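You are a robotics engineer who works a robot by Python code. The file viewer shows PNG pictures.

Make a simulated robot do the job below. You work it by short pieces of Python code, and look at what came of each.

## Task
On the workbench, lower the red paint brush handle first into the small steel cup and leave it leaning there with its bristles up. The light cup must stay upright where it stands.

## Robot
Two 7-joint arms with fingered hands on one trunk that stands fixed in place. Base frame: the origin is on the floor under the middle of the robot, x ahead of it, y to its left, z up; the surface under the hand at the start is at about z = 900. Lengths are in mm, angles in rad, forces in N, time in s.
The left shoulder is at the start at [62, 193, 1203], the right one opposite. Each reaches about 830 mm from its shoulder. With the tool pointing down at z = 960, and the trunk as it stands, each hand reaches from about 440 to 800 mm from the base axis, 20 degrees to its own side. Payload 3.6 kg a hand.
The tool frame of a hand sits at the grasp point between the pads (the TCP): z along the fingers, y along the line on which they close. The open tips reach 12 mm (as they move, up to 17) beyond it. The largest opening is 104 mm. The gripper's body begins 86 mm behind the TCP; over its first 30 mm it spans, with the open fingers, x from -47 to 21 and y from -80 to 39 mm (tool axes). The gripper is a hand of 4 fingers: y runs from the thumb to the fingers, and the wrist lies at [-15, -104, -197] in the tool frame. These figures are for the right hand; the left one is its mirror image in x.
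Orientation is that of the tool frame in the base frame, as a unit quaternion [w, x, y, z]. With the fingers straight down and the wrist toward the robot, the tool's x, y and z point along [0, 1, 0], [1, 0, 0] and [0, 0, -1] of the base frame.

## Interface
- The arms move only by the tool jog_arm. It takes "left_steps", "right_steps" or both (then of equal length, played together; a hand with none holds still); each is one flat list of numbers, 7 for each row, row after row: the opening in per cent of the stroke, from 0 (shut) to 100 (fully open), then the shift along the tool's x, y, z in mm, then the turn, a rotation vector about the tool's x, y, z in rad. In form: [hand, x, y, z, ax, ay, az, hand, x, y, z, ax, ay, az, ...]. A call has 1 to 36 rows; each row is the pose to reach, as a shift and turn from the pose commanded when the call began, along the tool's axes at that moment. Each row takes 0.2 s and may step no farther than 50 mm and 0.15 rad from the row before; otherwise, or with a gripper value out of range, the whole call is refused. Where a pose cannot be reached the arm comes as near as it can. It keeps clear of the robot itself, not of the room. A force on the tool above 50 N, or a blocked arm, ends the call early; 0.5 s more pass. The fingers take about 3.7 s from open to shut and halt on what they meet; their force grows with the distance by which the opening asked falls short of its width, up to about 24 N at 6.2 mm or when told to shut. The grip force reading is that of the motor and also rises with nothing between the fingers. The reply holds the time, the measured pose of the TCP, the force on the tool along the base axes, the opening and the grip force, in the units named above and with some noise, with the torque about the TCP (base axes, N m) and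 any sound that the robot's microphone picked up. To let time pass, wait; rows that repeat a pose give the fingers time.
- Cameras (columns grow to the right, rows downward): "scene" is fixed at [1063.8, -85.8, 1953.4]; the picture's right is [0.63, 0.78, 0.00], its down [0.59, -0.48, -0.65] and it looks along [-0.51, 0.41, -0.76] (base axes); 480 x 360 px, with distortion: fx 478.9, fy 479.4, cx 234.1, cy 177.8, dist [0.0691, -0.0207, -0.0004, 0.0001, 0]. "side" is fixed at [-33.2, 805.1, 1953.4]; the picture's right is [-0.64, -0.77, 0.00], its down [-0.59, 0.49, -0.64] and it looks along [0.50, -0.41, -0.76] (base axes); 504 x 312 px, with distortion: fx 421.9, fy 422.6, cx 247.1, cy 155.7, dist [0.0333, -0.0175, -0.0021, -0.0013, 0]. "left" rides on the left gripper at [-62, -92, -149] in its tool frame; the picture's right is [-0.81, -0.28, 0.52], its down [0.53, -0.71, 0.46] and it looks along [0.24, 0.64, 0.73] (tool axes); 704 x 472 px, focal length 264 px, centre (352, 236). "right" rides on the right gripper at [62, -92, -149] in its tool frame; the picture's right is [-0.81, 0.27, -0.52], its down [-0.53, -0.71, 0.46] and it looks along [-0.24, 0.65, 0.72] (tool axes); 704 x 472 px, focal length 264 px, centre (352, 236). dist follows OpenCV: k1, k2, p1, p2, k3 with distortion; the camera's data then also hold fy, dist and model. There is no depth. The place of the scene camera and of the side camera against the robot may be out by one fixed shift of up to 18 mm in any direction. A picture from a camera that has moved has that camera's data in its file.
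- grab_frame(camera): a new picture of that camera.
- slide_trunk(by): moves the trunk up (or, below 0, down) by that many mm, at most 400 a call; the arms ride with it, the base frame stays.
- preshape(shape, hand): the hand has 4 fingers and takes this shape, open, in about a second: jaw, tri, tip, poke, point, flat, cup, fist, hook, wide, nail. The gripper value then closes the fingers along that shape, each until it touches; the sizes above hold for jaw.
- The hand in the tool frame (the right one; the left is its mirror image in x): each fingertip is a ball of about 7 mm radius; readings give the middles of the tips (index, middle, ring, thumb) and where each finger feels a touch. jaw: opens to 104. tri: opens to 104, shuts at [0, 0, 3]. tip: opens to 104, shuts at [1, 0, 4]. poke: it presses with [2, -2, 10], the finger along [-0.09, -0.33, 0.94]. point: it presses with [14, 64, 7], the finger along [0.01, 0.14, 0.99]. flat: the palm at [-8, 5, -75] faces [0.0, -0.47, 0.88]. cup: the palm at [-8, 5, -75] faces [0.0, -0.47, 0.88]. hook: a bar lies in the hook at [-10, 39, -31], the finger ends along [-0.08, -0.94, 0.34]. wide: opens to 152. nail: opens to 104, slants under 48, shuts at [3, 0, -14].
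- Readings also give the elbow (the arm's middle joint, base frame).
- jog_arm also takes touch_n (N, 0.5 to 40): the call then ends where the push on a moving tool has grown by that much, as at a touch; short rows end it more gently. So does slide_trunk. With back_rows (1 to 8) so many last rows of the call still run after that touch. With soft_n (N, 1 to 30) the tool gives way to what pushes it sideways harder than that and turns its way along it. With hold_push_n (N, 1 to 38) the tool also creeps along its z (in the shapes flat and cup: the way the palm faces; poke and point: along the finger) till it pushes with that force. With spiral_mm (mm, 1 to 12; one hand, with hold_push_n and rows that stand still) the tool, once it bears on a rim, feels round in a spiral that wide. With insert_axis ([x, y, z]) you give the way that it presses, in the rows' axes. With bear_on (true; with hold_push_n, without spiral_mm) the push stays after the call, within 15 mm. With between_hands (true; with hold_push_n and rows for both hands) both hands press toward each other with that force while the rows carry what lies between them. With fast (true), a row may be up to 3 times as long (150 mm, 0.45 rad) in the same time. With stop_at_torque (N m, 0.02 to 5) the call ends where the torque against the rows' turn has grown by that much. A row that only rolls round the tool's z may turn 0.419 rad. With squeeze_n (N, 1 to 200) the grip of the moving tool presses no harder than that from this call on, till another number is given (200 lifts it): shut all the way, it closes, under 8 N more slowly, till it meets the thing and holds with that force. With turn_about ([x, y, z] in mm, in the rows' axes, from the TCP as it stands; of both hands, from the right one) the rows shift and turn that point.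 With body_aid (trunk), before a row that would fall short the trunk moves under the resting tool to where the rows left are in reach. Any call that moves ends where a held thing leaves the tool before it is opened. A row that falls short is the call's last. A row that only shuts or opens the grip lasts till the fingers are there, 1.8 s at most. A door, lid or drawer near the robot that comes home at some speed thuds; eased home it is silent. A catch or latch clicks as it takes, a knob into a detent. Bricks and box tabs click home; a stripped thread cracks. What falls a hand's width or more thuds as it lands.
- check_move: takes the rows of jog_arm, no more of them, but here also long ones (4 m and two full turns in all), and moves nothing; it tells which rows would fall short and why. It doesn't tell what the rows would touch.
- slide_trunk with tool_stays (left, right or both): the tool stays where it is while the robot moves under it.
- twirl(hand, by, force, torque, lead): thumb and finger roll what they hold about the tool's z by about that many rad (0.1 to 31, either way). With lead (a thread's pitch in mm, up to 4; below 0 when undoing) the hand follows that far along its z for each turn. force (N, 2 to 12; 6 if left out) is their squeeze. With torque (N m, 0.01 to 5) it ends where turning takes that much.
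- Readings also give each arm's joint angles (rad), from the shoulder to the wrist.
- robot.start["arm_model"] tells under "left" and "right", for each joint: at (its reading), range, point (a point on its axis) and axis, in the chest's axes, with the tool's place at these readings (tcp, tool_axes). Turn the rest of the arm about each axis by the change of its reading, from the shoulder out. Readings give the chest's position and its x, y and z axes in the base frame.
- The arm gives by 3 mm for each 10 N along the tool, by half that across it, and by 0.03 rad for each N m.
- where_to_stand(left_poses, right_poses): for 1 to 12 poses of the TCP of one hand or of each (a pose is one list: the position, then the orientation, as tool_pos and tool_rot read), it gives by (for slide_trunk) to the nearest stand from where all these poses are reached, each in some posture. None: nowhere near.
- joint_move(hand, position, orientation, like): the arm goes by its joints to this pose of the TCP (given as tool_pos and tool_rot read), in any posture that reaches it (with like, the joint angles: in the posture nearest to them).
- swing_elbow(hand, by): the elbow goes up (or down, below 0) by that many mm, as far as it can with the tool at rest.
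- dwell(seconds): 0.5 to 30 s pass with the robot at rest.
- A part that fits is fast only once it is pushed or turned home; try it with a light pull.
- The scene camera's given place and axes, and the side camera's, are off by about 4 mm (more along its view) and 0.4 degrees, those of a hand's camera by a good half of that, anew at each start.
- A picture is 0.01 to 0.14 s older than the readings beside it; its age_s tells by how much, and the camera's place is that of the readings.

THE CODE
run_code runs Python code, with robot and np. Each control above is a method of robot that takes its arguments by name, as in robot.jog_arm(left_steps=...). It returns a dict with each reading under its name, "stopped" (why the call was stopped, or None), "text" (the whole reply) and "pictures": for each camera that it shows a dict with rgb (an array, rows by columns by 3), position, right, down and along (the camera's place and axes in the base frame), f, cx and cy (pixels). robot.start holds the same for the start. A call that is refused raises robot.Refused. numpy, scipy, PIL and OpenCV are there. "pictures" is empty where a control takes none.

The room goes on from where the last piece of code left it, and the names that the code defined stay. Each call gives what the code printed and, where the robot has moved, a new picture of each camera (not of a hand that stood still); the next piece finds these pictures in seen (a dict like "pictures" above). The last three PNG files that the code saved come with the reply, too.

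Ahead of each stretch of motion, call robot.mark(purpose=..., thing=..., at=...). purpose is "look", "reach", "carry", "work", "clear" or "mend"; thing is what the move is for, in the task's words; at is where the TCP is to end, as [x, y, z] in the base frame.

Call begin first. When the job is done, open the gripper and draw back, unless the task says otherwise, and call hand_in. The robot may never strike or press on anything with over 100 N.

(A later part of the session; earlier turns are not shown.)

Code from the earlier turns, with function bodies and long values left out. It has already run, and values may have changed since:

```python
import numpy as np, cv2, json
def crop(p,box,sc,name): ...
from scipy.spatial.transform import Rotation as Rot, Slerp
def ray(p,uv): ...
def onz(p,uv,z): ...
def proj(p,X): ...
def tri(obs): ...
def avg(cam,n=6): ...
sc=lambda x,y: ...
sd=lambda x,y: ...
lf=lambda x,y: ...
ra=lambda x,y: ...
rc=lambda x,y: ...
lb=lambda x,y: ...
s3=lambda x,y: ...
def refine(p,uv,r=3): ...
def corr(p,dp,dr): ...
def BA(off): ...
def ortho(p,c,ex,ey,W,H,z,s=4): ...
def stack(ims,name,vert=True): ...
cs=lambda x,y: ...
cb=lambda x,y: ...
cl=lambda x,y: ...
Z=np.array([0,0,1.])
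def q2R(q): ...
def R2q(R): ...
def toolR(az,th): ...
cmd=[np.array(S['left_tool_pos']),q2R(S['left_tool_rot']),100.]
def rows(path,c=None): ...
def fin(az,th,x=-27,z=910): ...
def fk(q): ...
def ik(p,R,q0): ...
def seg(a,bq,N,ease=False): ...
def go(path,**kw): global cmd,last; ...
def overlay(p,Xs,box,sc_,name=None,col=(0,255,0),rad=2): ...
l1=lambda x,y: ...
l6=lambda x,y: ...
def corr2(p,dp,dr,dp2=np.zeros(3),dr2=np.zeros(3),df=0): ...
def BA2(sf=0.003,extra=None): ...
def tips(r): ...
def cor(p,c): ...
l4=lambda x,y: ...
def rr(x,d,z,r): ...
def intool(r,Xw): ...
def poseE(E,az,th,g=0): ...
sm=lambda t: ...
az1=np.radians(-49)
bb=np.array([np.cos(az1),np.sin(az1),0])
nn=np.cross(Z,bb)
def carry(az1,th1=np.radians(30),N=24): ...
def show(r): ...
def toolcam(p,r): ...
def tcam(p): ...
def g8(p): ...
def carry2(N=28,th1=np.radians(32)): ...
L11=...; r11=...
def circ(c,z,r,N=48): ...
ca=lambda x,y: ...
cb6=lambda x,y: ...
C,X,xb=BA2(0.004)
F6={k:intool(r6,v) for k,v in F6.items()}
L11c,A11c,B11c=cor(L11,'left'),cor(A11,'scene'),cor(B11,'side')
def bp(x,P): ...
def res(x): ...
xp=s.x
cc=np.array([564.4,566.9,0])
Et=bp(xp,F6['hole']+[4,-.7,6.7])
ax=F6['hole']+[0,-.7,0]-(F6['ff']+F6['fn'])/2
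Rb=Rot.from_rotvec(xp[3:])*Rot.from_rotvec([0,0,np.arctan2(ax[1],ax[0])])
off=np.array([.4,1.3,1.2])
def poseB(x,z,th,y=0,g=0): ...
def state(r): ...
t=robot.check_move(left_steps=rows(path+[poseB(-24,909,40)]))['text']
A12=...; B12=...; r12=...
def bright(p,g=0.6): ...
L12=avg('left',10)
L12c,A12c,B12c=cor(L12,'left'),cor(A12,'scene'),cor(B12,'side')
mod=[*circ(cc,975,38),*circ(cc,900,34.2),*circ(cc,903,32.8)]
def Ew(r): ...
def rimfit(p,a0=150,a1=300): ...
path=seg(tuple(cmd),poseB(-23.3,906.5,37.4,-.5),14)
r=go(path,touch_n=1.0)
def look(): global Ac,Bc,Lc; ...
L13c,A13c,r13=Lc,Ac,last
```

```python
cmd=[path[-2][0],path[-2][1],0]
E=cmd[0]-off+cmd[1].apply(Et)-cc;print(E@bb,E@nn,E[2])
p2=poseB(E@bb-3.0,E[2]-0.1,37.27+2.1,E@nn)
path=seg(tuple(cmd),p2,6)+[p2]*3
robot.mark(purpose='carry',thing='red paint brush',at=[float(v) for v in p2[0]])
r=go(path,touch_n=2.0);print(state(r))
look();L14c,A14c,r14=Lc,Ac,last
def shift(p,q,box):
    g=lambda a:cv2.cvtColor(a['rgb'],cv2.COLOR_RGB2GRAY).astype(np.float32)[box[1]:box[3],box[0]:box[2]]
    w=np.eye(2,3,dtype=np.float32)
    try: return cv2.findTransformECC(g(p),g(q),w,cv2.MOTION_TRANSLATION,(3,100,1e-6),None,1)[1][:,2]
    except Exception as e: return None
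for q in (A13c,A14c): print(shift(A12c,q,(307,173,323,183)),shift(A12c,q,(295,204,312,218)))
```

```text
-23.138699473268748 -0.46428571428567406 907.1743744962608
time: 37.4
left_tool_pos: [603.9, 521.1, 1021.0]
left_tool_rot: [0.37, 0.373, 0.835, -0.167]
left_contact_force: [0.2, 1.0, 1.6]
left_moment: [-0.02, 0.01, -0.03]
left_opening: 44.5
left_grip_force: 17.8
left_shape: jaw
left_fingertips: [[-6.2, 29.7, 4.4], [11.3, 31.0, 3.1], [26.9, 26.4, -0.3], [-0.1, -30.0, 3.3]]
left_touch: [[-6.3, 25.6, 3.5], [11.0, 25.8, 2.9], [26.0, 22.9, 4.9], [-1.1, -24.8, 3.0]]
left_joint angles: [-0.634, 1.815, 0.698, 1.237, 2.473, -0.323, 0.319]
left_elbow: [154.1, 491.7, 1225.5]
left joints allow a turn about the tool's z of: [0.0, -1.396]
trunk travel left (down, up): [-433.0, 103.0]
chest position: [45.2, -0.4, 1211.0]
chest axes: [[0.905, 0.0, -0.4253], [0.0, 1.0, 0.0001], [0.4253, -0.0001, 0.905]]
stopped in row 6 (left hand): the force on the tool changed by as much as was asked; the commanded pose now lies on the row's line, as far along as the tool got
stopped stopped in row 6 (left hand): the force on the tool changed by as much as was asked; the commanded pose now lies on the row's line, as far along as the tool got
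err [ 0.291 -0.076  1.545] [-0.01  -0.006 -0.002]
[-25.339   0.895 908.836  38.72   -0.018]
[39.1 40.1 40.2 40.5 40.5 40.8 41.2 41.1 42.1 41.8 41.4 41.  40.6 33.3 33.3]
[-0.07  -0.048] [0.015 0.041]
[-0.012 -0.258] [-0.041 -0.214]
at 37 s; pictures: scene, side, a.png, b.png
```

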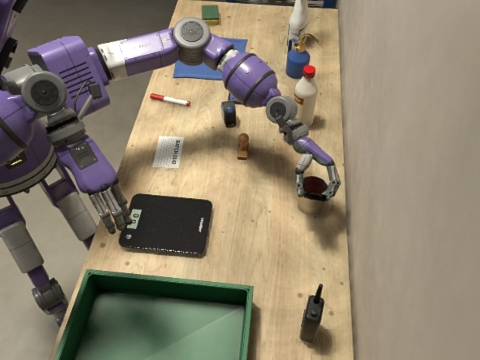

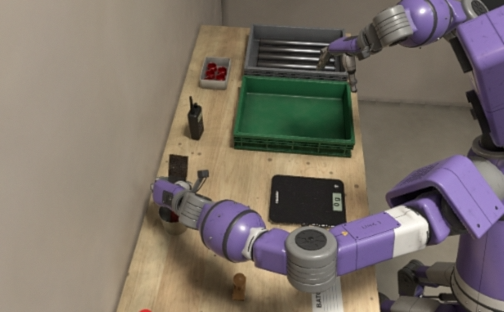

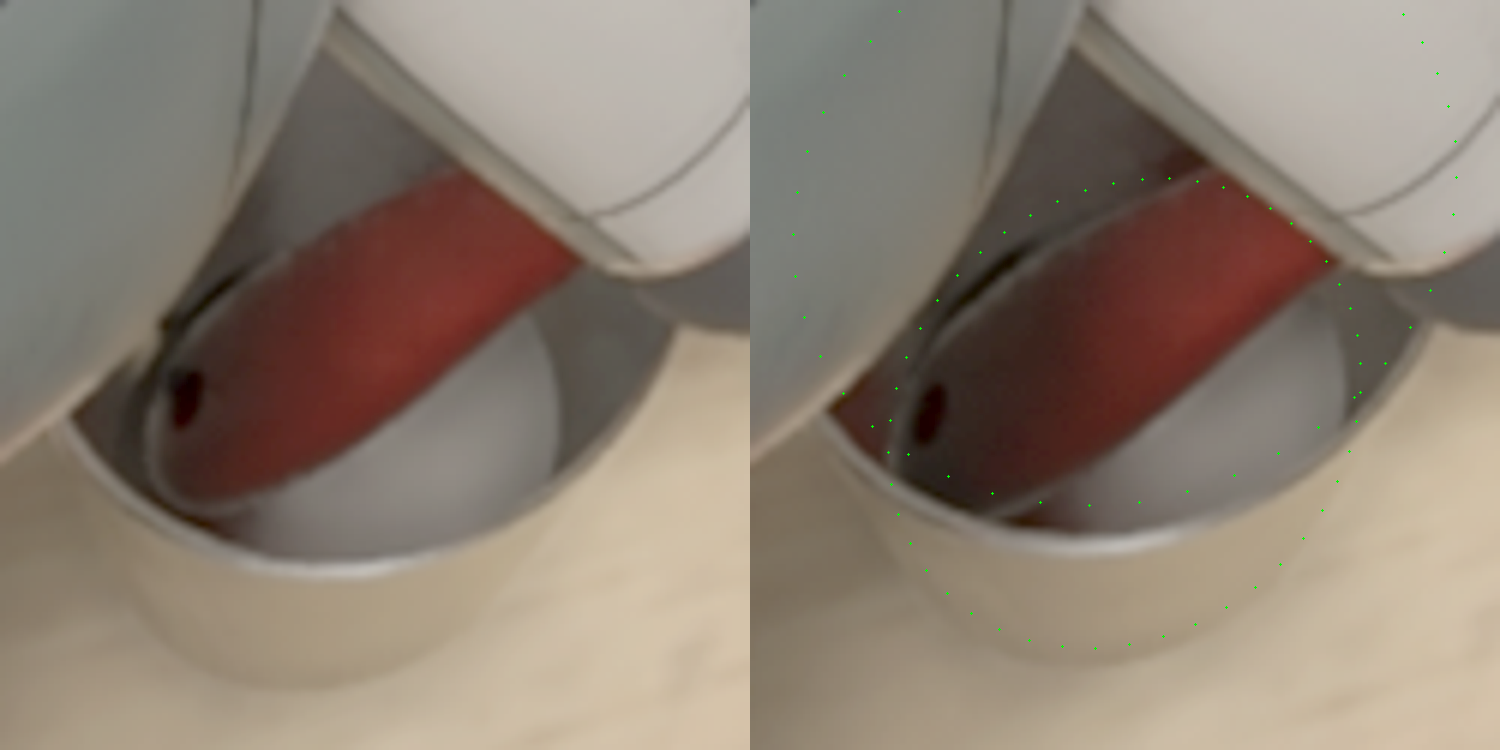

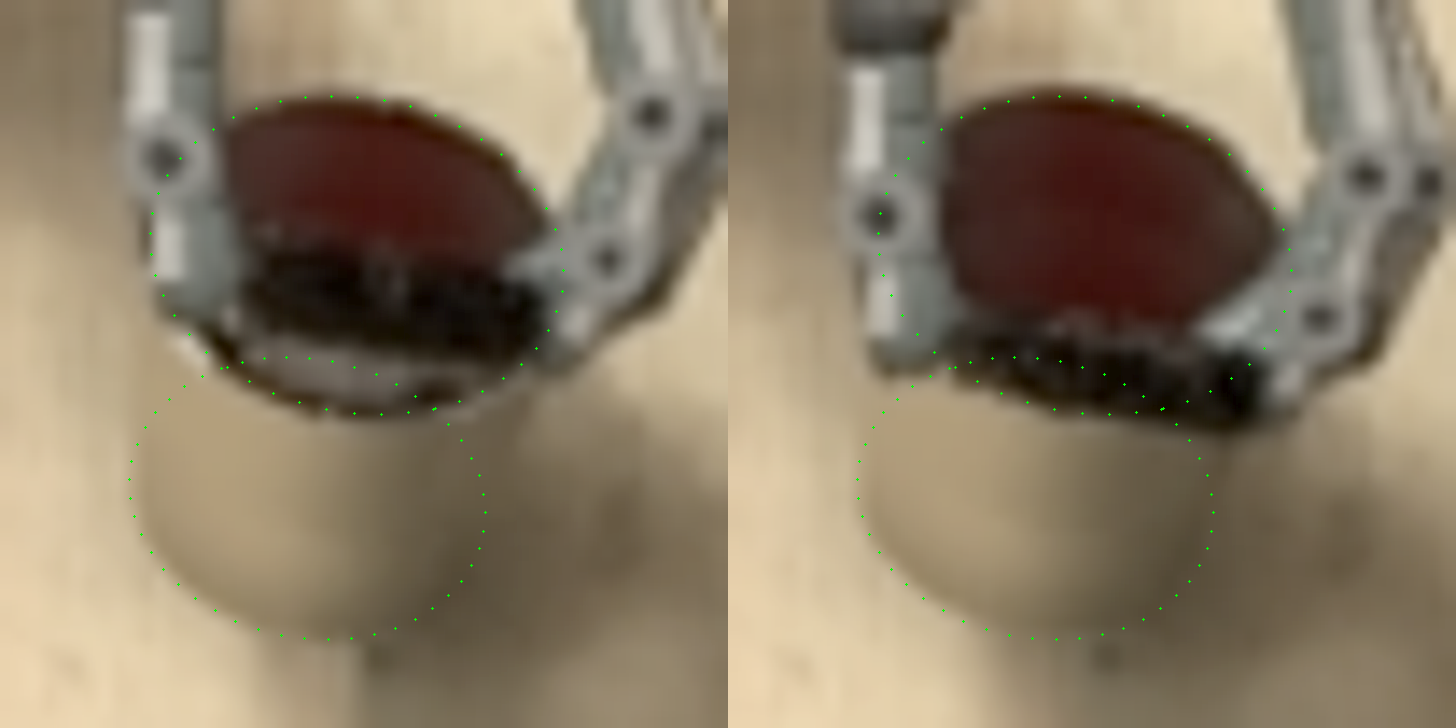

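```python
r=robot.dwell(seconds=1.5);show(r);print(state(r))
F=np.array(r['left_mean force']);M=np.array(r['left_moment']);print('b,n,z',F@bb,F@nn,F[2],'M',M@bb,M@nn,M[2])
look();L15c,A15c,r15=Lc,Ac,r
print(shift(A12c,Ac,(307,173,323,183)),shift(A12c,Ac,(295,204,312,218)))
for p in (L12c,L13c,L14c,L15c):
    print(p['position'],p['along'],[(np.array(refine(p,proj(p,X[k])[0],5))-proj(p,X[k])[0]).round(1) for k in('k3','k4','k5')])
stack([overlay(p,mod[:96],(145,145,205,240),8,rad=1) for p in (C['side'],B12c,Bc)],'c.png',False)
```

```text
time: 38.9
left_tool_pos: [603.9, 521.2, 1021.2]
left_tool_rot: [0.37, 0.373, 0.835, -0.167]
left_contact_force: [0.3, -0.1, 0.4]
left_mean force: [0.39, 0.06, 0.85]
left_moment: [0.0, 0.0, -0.03]
left_opening: 44.5
left_grip_force: 18.2
left_shape: jaw
left_fingertips: [[-6.2, 29.7, 4.4], [11.3, 31.0, 3.1], [26.9, 26.4, -0.3], [-0.1, -30.0, 3.3]]
left_touch: [[-6.3, 26.1, 4.0], [11.2, 25.6, 2.7], [26.1, 22.8, 4.0], [-1.1, -24.6, 3.4]]
left_joint angles: [-0.634, 1.815, 0.698, 1.237, 2.473, -0.323, 0.319]
left_elbow: [154.1, 491.7, 1225.5]
[-25.415   0.961 909.036  38.72   -0.018]
b,n,z 0.21058044649293153 0.3337002780263115 0.85 M 0.0 0.0 -0.03
[38.8 34.3 40.4 40.7 40.8 41.1 41.2 41.3 42.1 41.8 41.7 41.  40.6 33.3 35. ]
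[ 0.098 -0.236] [-0.057 -0.177]
[ 481.625  520.224 1177.903] [ 0.755  0.116 -0.645] [array([-0.1,  0.5]), array([0.1, 0.8]), array([0. , 0.7])]
[ 484.574  514.063 1168.903] [ 0.742  0.133 -0.657] [array([0.7, 0.4]), array([1.1, 0.7]), array([1. , 0.6])]
[ 487.827  510.717 1168.809] [ 0.727  0.146 -0.671] [array([-0.1,  1.8]), array([0.3, 2.2]), array([0.1, 2.1])]
[ 487.727  510.817 1169.009] [ 0.727  0.146 -0.671] [array([-0.1,  1.8]), array([0.3, 2.3]), array([0.2, 2.2])]
at 39 s; pictures: scene, side, a.png, b.png, c.png
```

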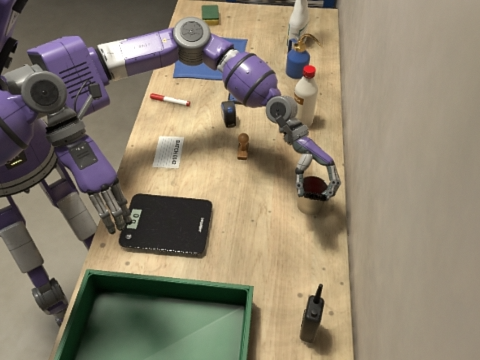

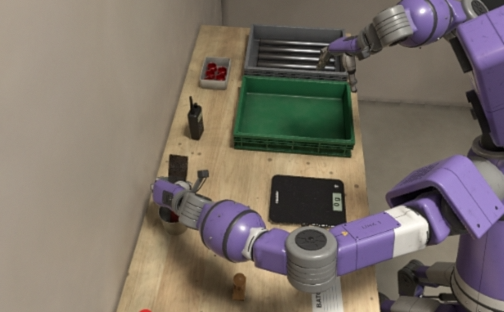

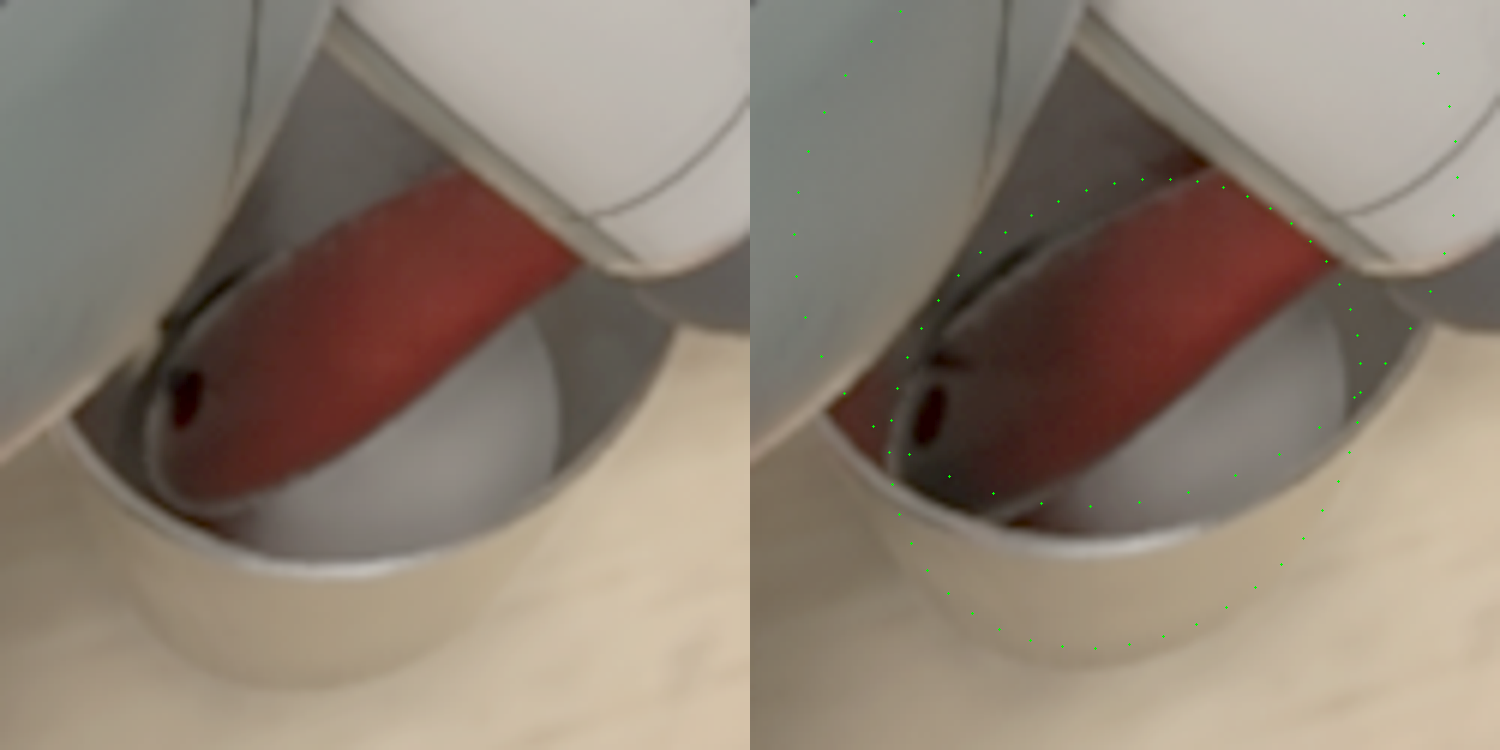

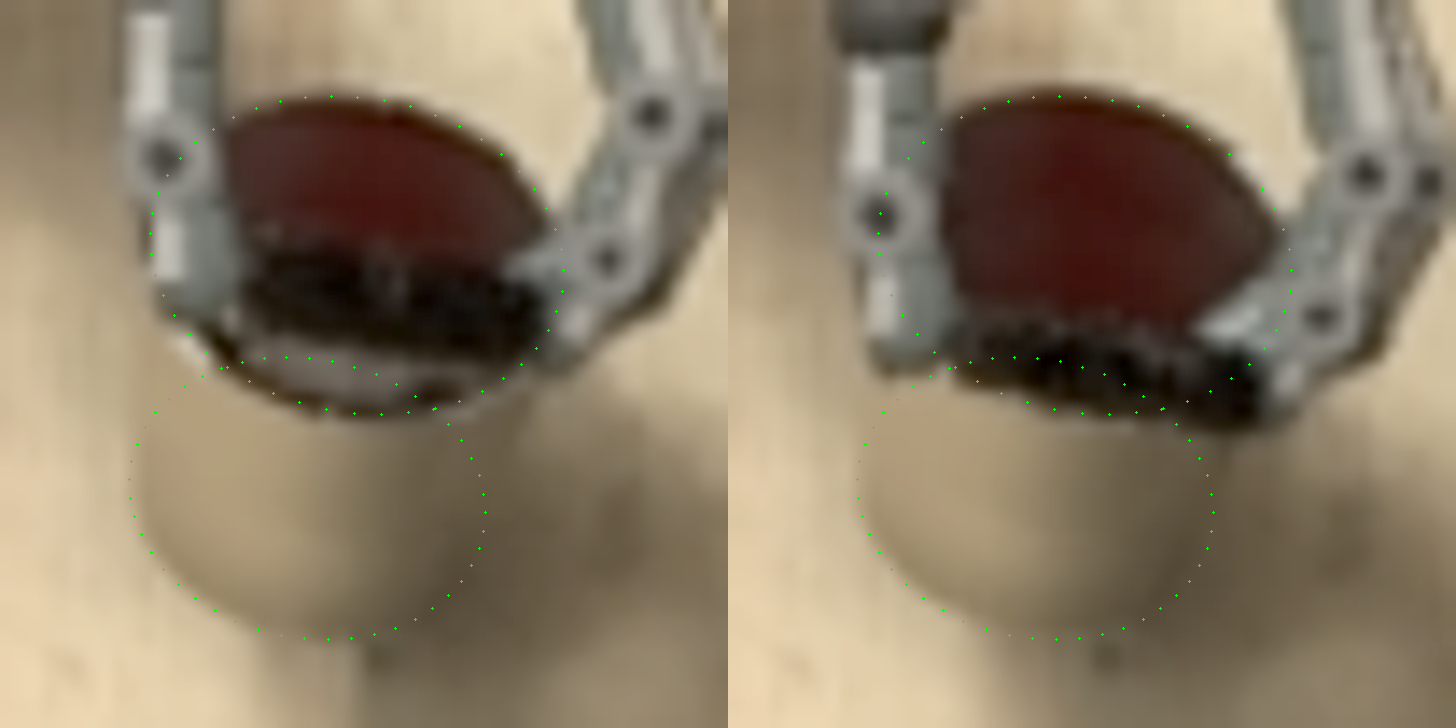

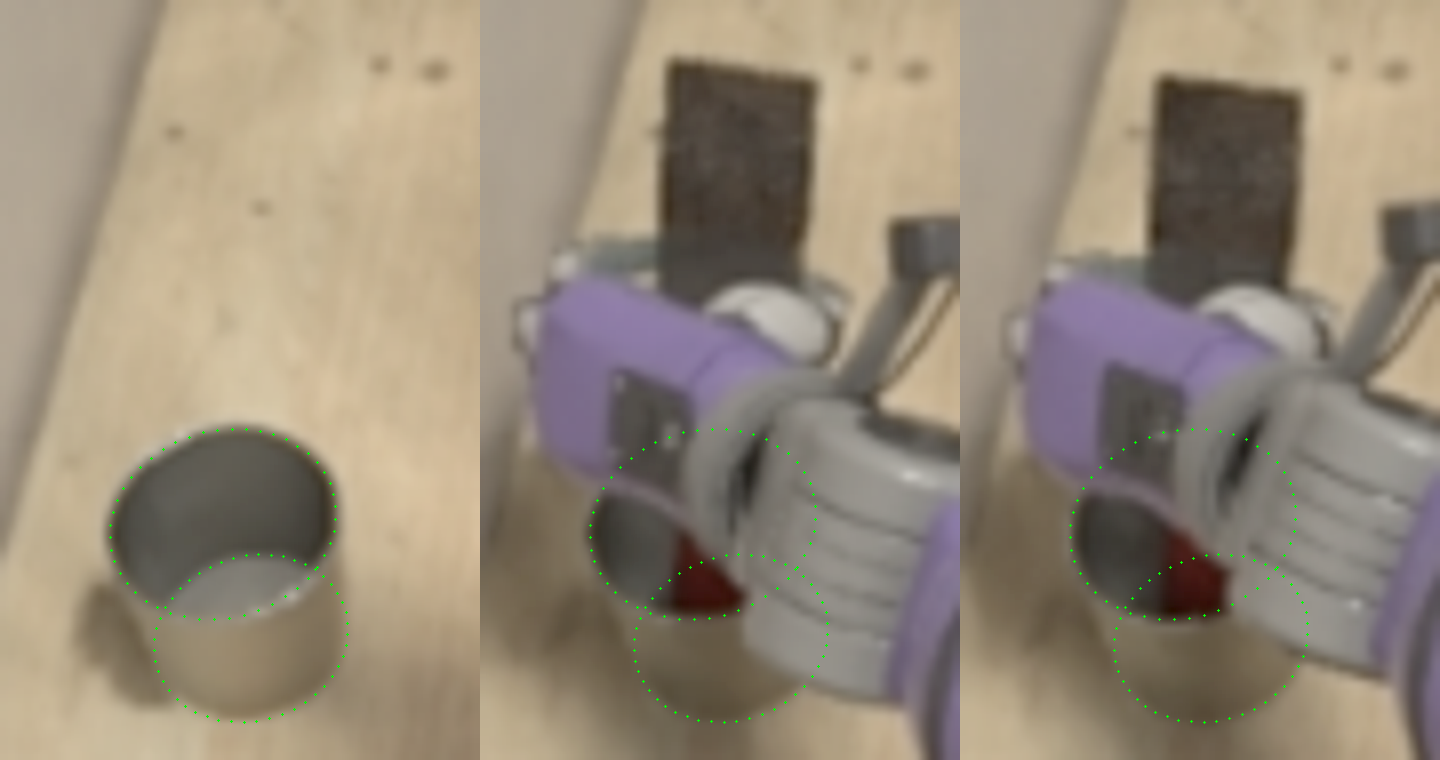

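```python
robot.mark(purpose='clear',thing='red paint brush',at=[float(v) for v in cmd[0]])
r=go([(cmd[0],cmd[1],g) for g in (42,45.2,48.4,52,57,62,67)]);print(state(r))
look();L16c,A16c,B16c,r16=Lc,Ac,Bc,r
print(shift(A12c,Ac,(307,173,323,183)),shift(A12c,Ac,(295,204,312,218)))
stack([overlay(p,[],(190,195,480,425),3) for p in (L15c,L16c)],'c.png')
```

```text
time: 41.3
left_tool_pos: [603.9, 521.2, 1021.0]
left_tool_rot: [0.37, 0.373, 0.835, -0.167]
left_contact_force: [-0.1, 0.0, -0.1]
left_mean force: [0.17, 0.18, 0.37]
left_moment: [0.0, -0.02, 0.01]
left_opening: 69.4
left_grip_force: 0.1
left_shape: jaw
left_fingertips: [[-5.8, 42.0, 4.2], [11.5, 41.7, 3.3], [27.6, 41.8, 0.0], [-0.4, -42.8, 2.7]]
left_joint angles: [-0.634, 1.815, 0.7, 1.237, 2.473, -0.321, 0.319]
left_elbow: [154.1, 491.7, 1225.5]
left joints allow a turn about the tool's z of: [0.0, -1.396]
trunk travel left (down, up): [-433.0, 103.0]
chest position: [45.2, -0.3, 1211.0]
chest axes: [[0.905, 0.0, -0.4253], [0.0, 1.0, 0.0], [0.4253, 0.0, 0.905]]
stopped None
err [0.  0.1 0. ] [0. 0. 0.]
[-25.415   0.961 908.836  38.72   -0.018]
[35.5 35.1 40.4 40.7 40.7 41.  41.2 41.1 41.8 41.7 41.2 40.9 34.4 34.3 35.7]
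[-0.069 -0.277] [0.362 0.157]
at 41 s; pictures: scene, left, side, a.png, b.png, c.png
```

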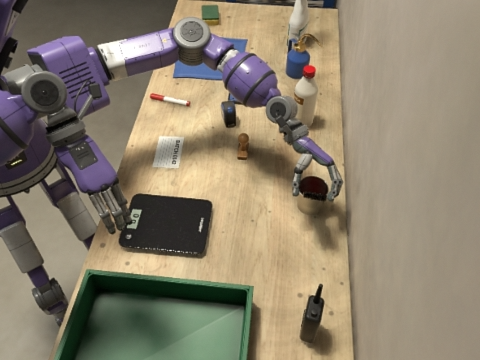

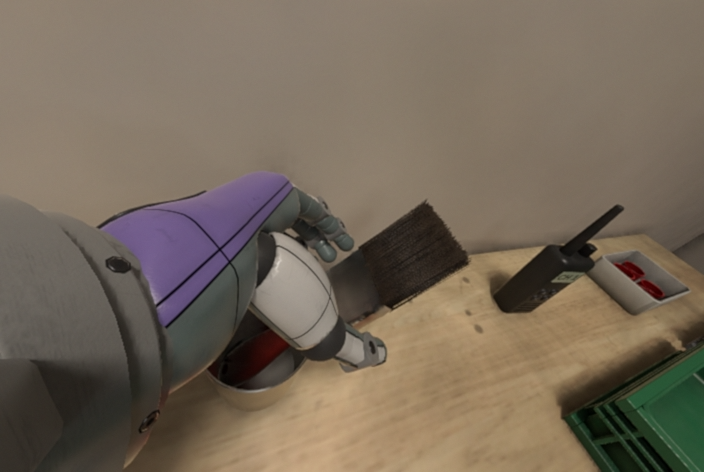

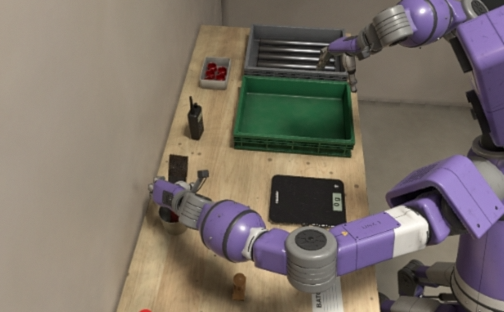

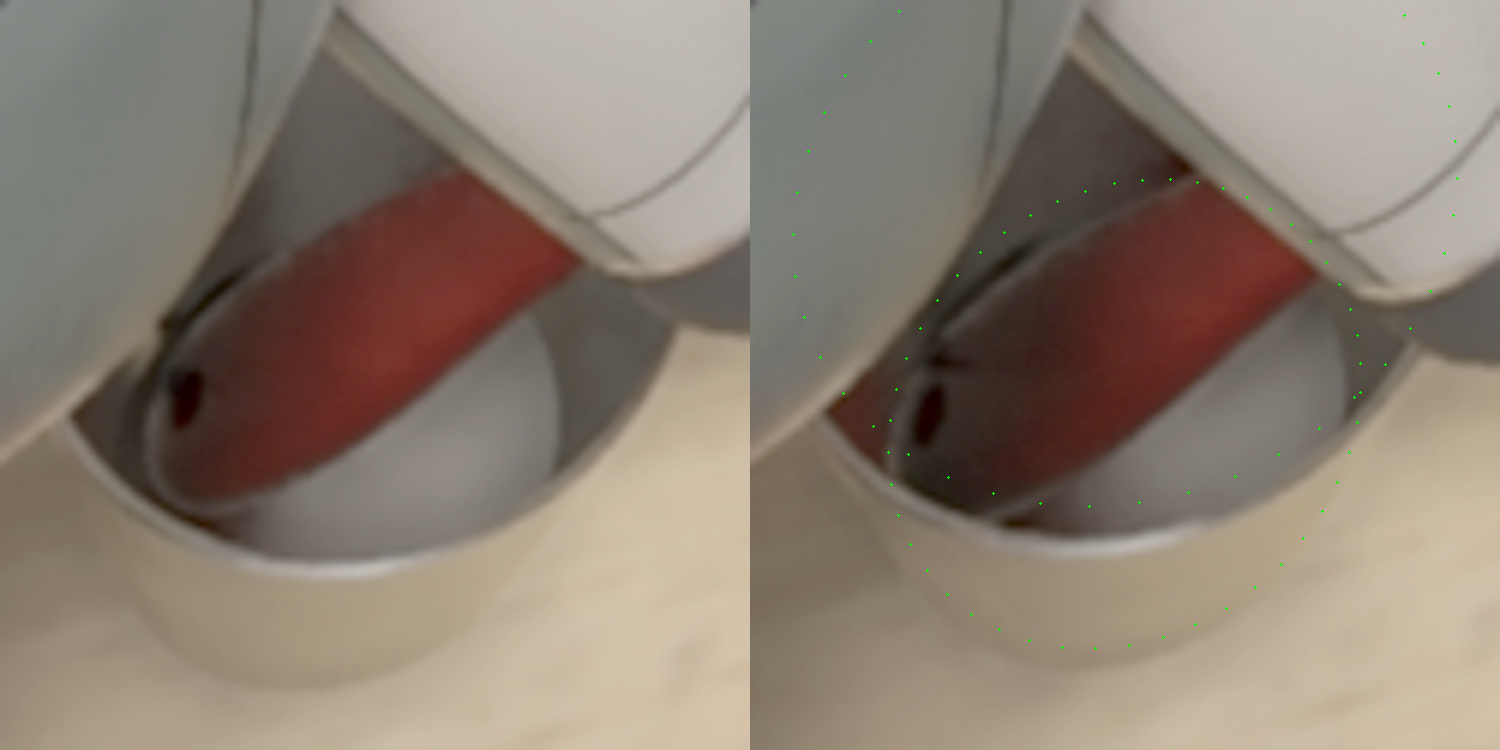

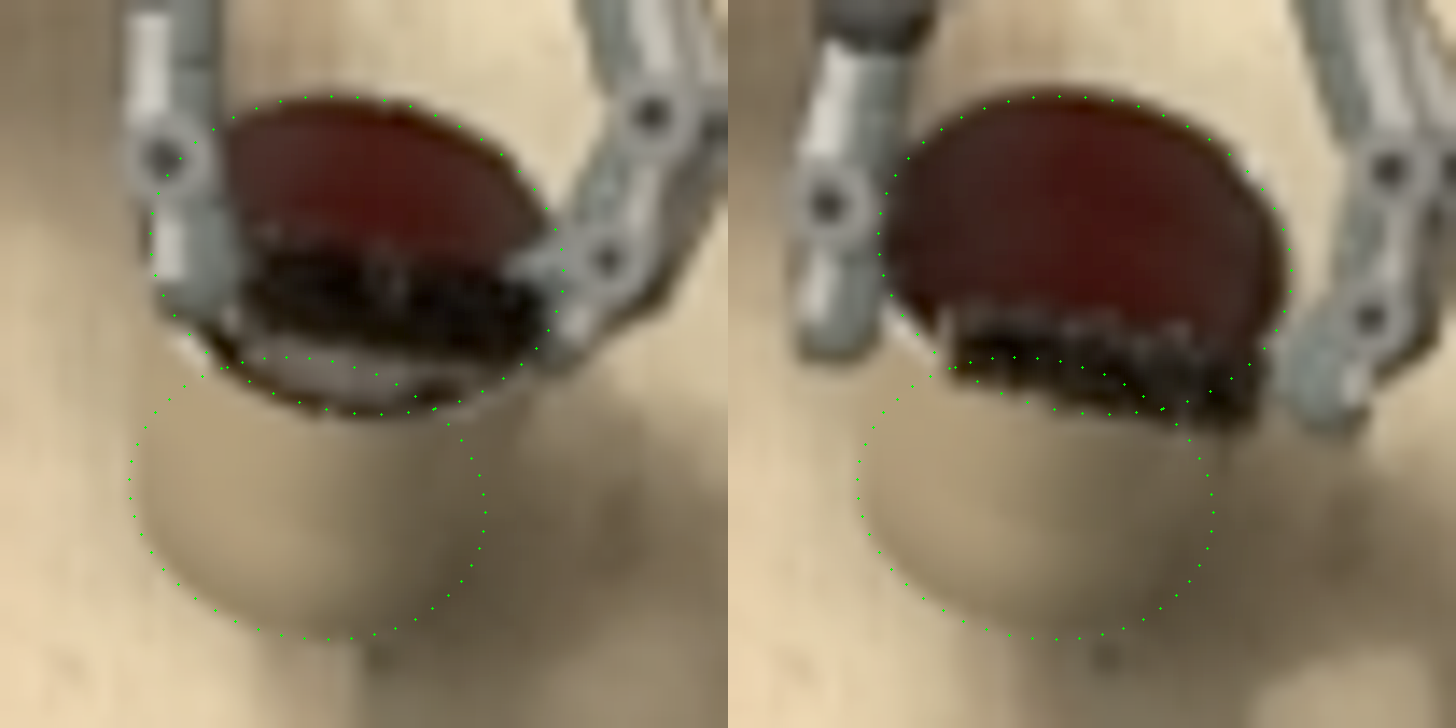

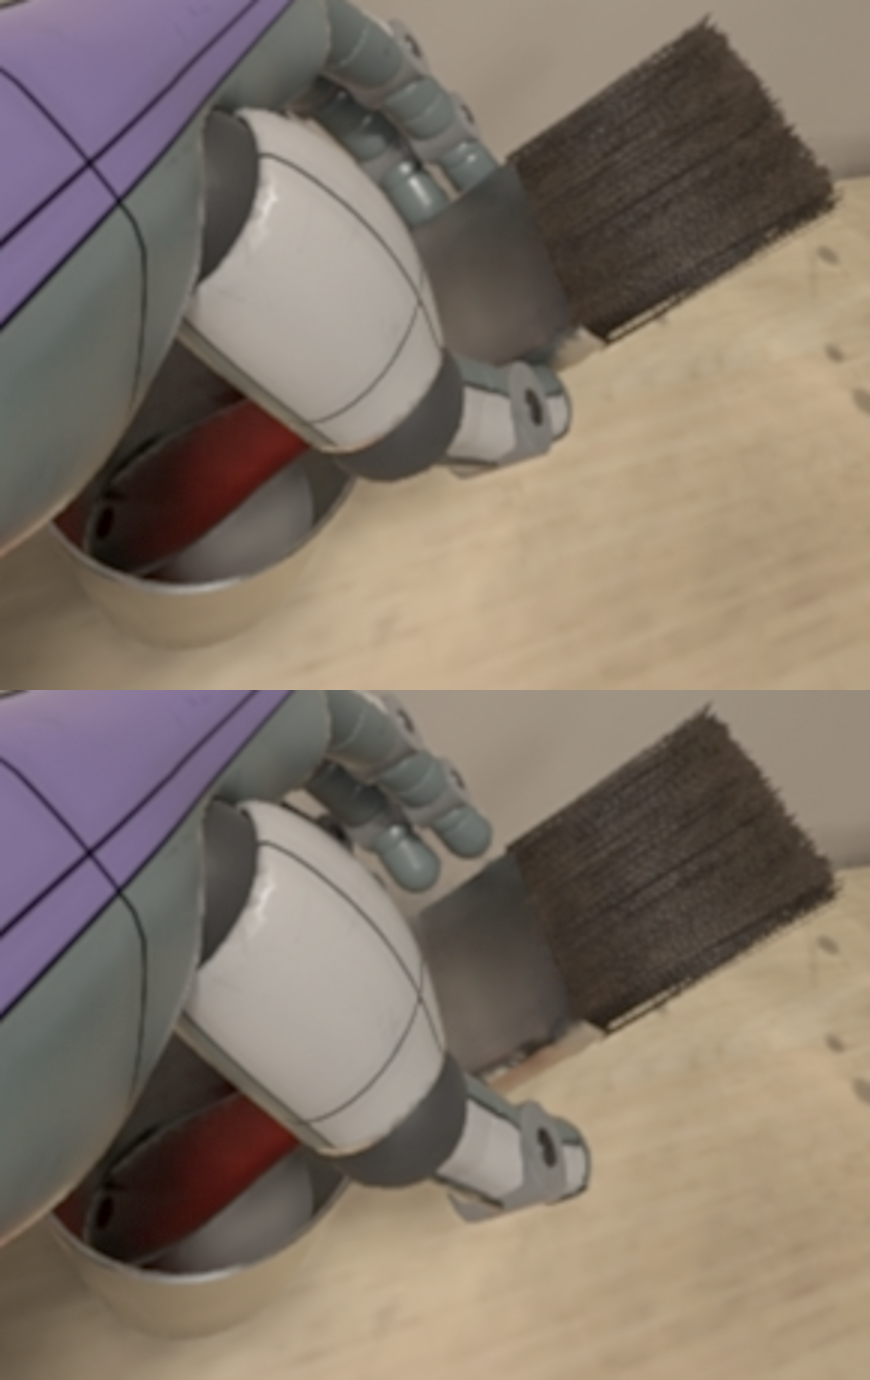

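```python
zt_=cmd[1].apply([0,0,1]);P0_=cmd[0];P1_=P0_-85*zt_;P2_=P0_-95*zt_+75*Z-80*nn
Rend=cmd[1]*Rot.from_rotvec([0,0.35,0]);print(Rend.apply([0,0,1]))
sl=Slerp([0,1],Rot.concatenate([cmd[1],Rend]));path=[];N=13
for i in range(1,N+1):
    t=sm(i/N);w=sm((t-.3)/.7)
    path.append(((1-t)**2*P0_+2*t*(1-t)*P1_+t*t*P2_,sl(w),67+33*np.clip((i-5)/8,0,1)))
q=np.array(last['left_joint angles'])
for p in path:
    q,e=ik(p[0],p[1],q);print(p[0].round(),q,fk(q)[2][5].round())
t=robot.check_move(left_steps=rows(path))['text'];print(t)
if 'every row' in t and Rend.apply([0,0,1])[2]<zt_[2]:
    robot.mark(purpose='clear',thing='red paint brush',at=[float(v) for v in path[-1][0]])
    r=go(path)
    Lf,Af,Bf=cor(avg('left',3),'left'),cor(avg('scene'),'scene'),cor(avg('side'),'side')
    stack([overlay(p,mod[:96],(140,145,210,240),9,rad=1) for p in (C['side'],Bf)],'a.png',False)
    stack([overlay(p,mod[:96],(288,170,340,222),12,rad=1) for p in (C['scene'],Af)],'b.png',False)
    stack([overlay(p,[],(60,0,380,360),2) for p in (C['scene'],Af)],'c.png',False)
```

```text
[ 0.309 -0.35  -0.884]
[ 602.  523. 1023.] [-0.632  1.813  0.7    1.234  2.472 -0.327  0.318] [ 421.  570. 1144.]
[ 598.  527. 1028.] [-0.599  1.799  0.687  1.236  2.447 -0.347  0.331] [ 417.  574. 1150.]
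[ 592.  532. 1037.] [-0.543  1.775  0.665  1.243  2.4   -0.378  0.359] [ 410.  579. 1158.]
[ 584.  538. 1048.] [-0.466  1.742  0.642  1.258  2.322 -0.421  0.408] [ 402.  585. 1169.]
[ 574.  542. 1061.] [-0.376  1.697  0.629  1.284  2.203 -0.479  0.483] [ 392.  589. 1183.]
[ 562.  544. 1076.] [-0.278  1.649  0.641  1.324  2.003 -0.576  0.608] [ 384.  588. 1204.]
[ 550.  544. 1092.] [-0.198  1.61   0.685  1.376  1.797 -0.711  0.724] [ 377.  581. 1230.]
[ 537.  542. 1108.] [-0.137  1.589  0.734  1.43   1.641 -0.856  0.8  ] [ 373.  570. 1257.]
[ 525.  538. 1124.] [-0.09   1.58   0.777  1.483  1.538 -0.987  0.845] [ 368.  557. 1282.]
[ 514.  532. 1138.] [-0.054  1.573  0.812  1.529  1.476 -1.092  0.872] [ 362.  546. 1302.]
[ 505.  527. 1149.] [-0.027  1.563  0.84   1.566  1.442 -1.166  0.889] [ 356.  537. 1316.]
[ 499.  523. 1157.] [-0.01   1.554  0.86   1.591  1.427 -1.21   0.9  ] [ 351.  532. 1325.]
[ 497.  521. 1160.] [-0.003  1.55   0.867  1.6    1.423 -1.225  0.904] [ 349.  530. 1327.]
every row is in reach
left fingertips at the last pose, as now bent (base frame): [[532.0, 543.0, 1159.0], [522.0, 554.0, 1152.0], [511.0, 567.0, 1147.0], [465.0, 490.0, 1158.0]]
time: 44.2
left_tool_pos: [497.3, 521.4, 1159.5]
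left_tool_rot: [0.219, 0.394, 0.887, -0.096]
left_contact_force: [-0.4, -0.4, 0.0]
left_moment: [0.02, 0.01, 0.01]
left_opening: 99.1
left_grip_force: 0.0
left_shape: jaw
left_fingertips: [[-5.8, 58.8, 3.0], [10.7, 59.1, 3.9], [28.3, 59.3, -0.3], [0.1, -59.4, 1.8]]
left_joint angles: [0.134, 1.545, 0.738, 1.607, 1.408, -1.232, 0.911]
left_elbow: [85.4, 504.2, 1207.2]
left joints allow a turn about the tool's z of: [1.745, -1.92]
trunk travel left (down, up): [-433.0, 103.0]
chest position: [45.1, -0.3, 1211.0]
chest axes: [[0.9051, 0.0, -0.4253], [0.0, 1.0, 0.0], [0.4253, 0.0, 0.9051]]
stopped None
err [ 0.588  0.128 -0.226] [ 0.005 -0.002  0.006]
at 44 s; pictures: scene, left, side, a.png, b.png, c.png
```

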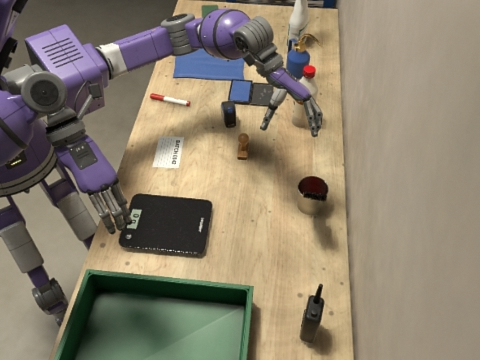

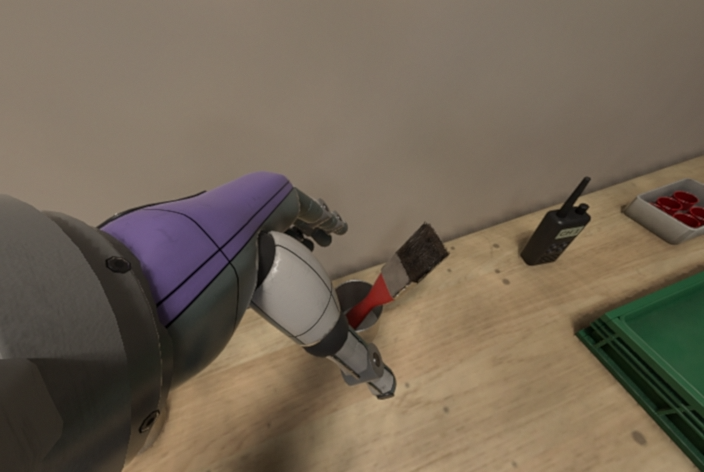

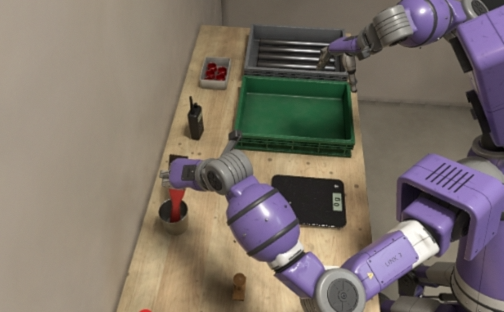

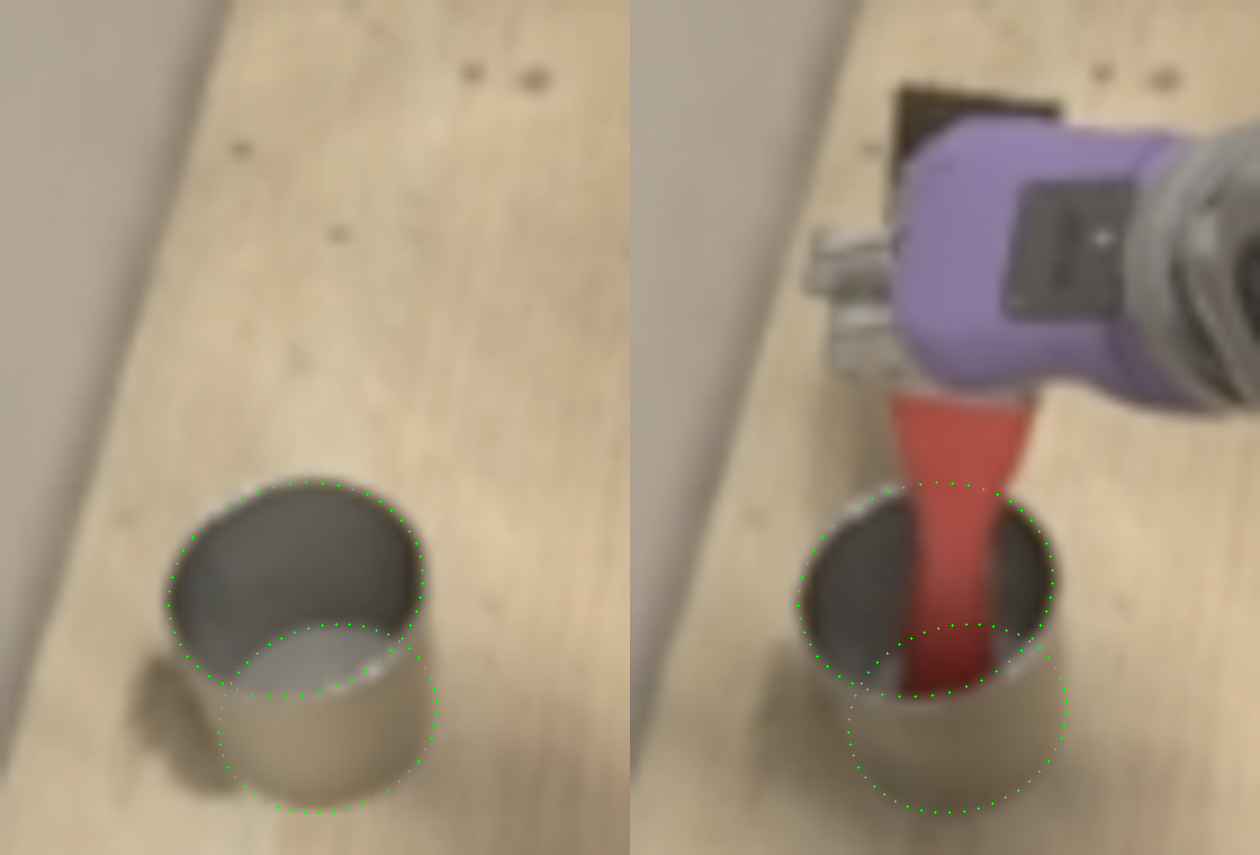

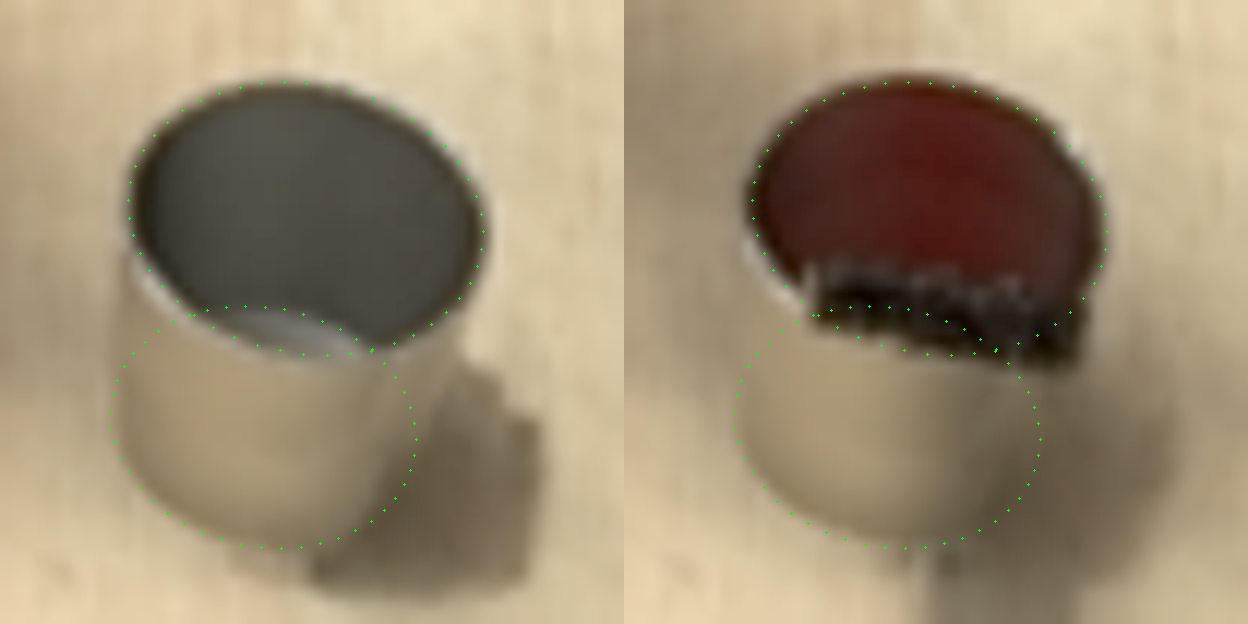

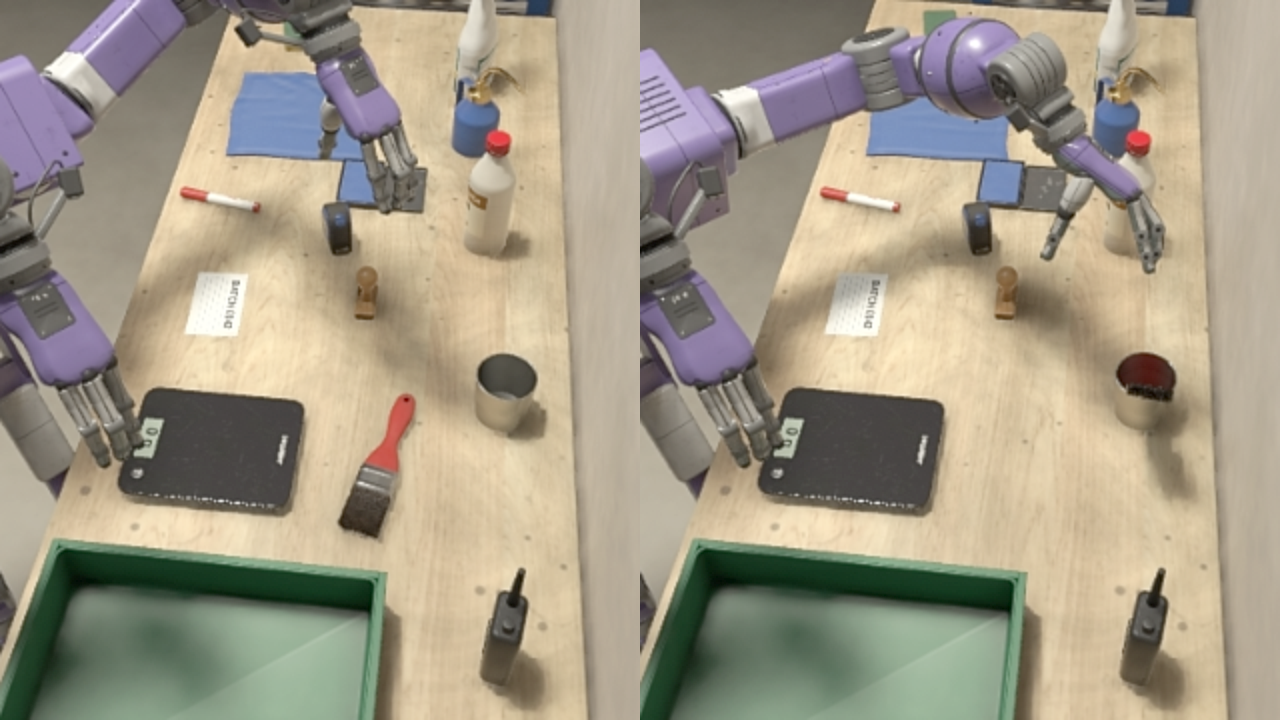

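Request:
hand_in()

```text
Handed in.
```

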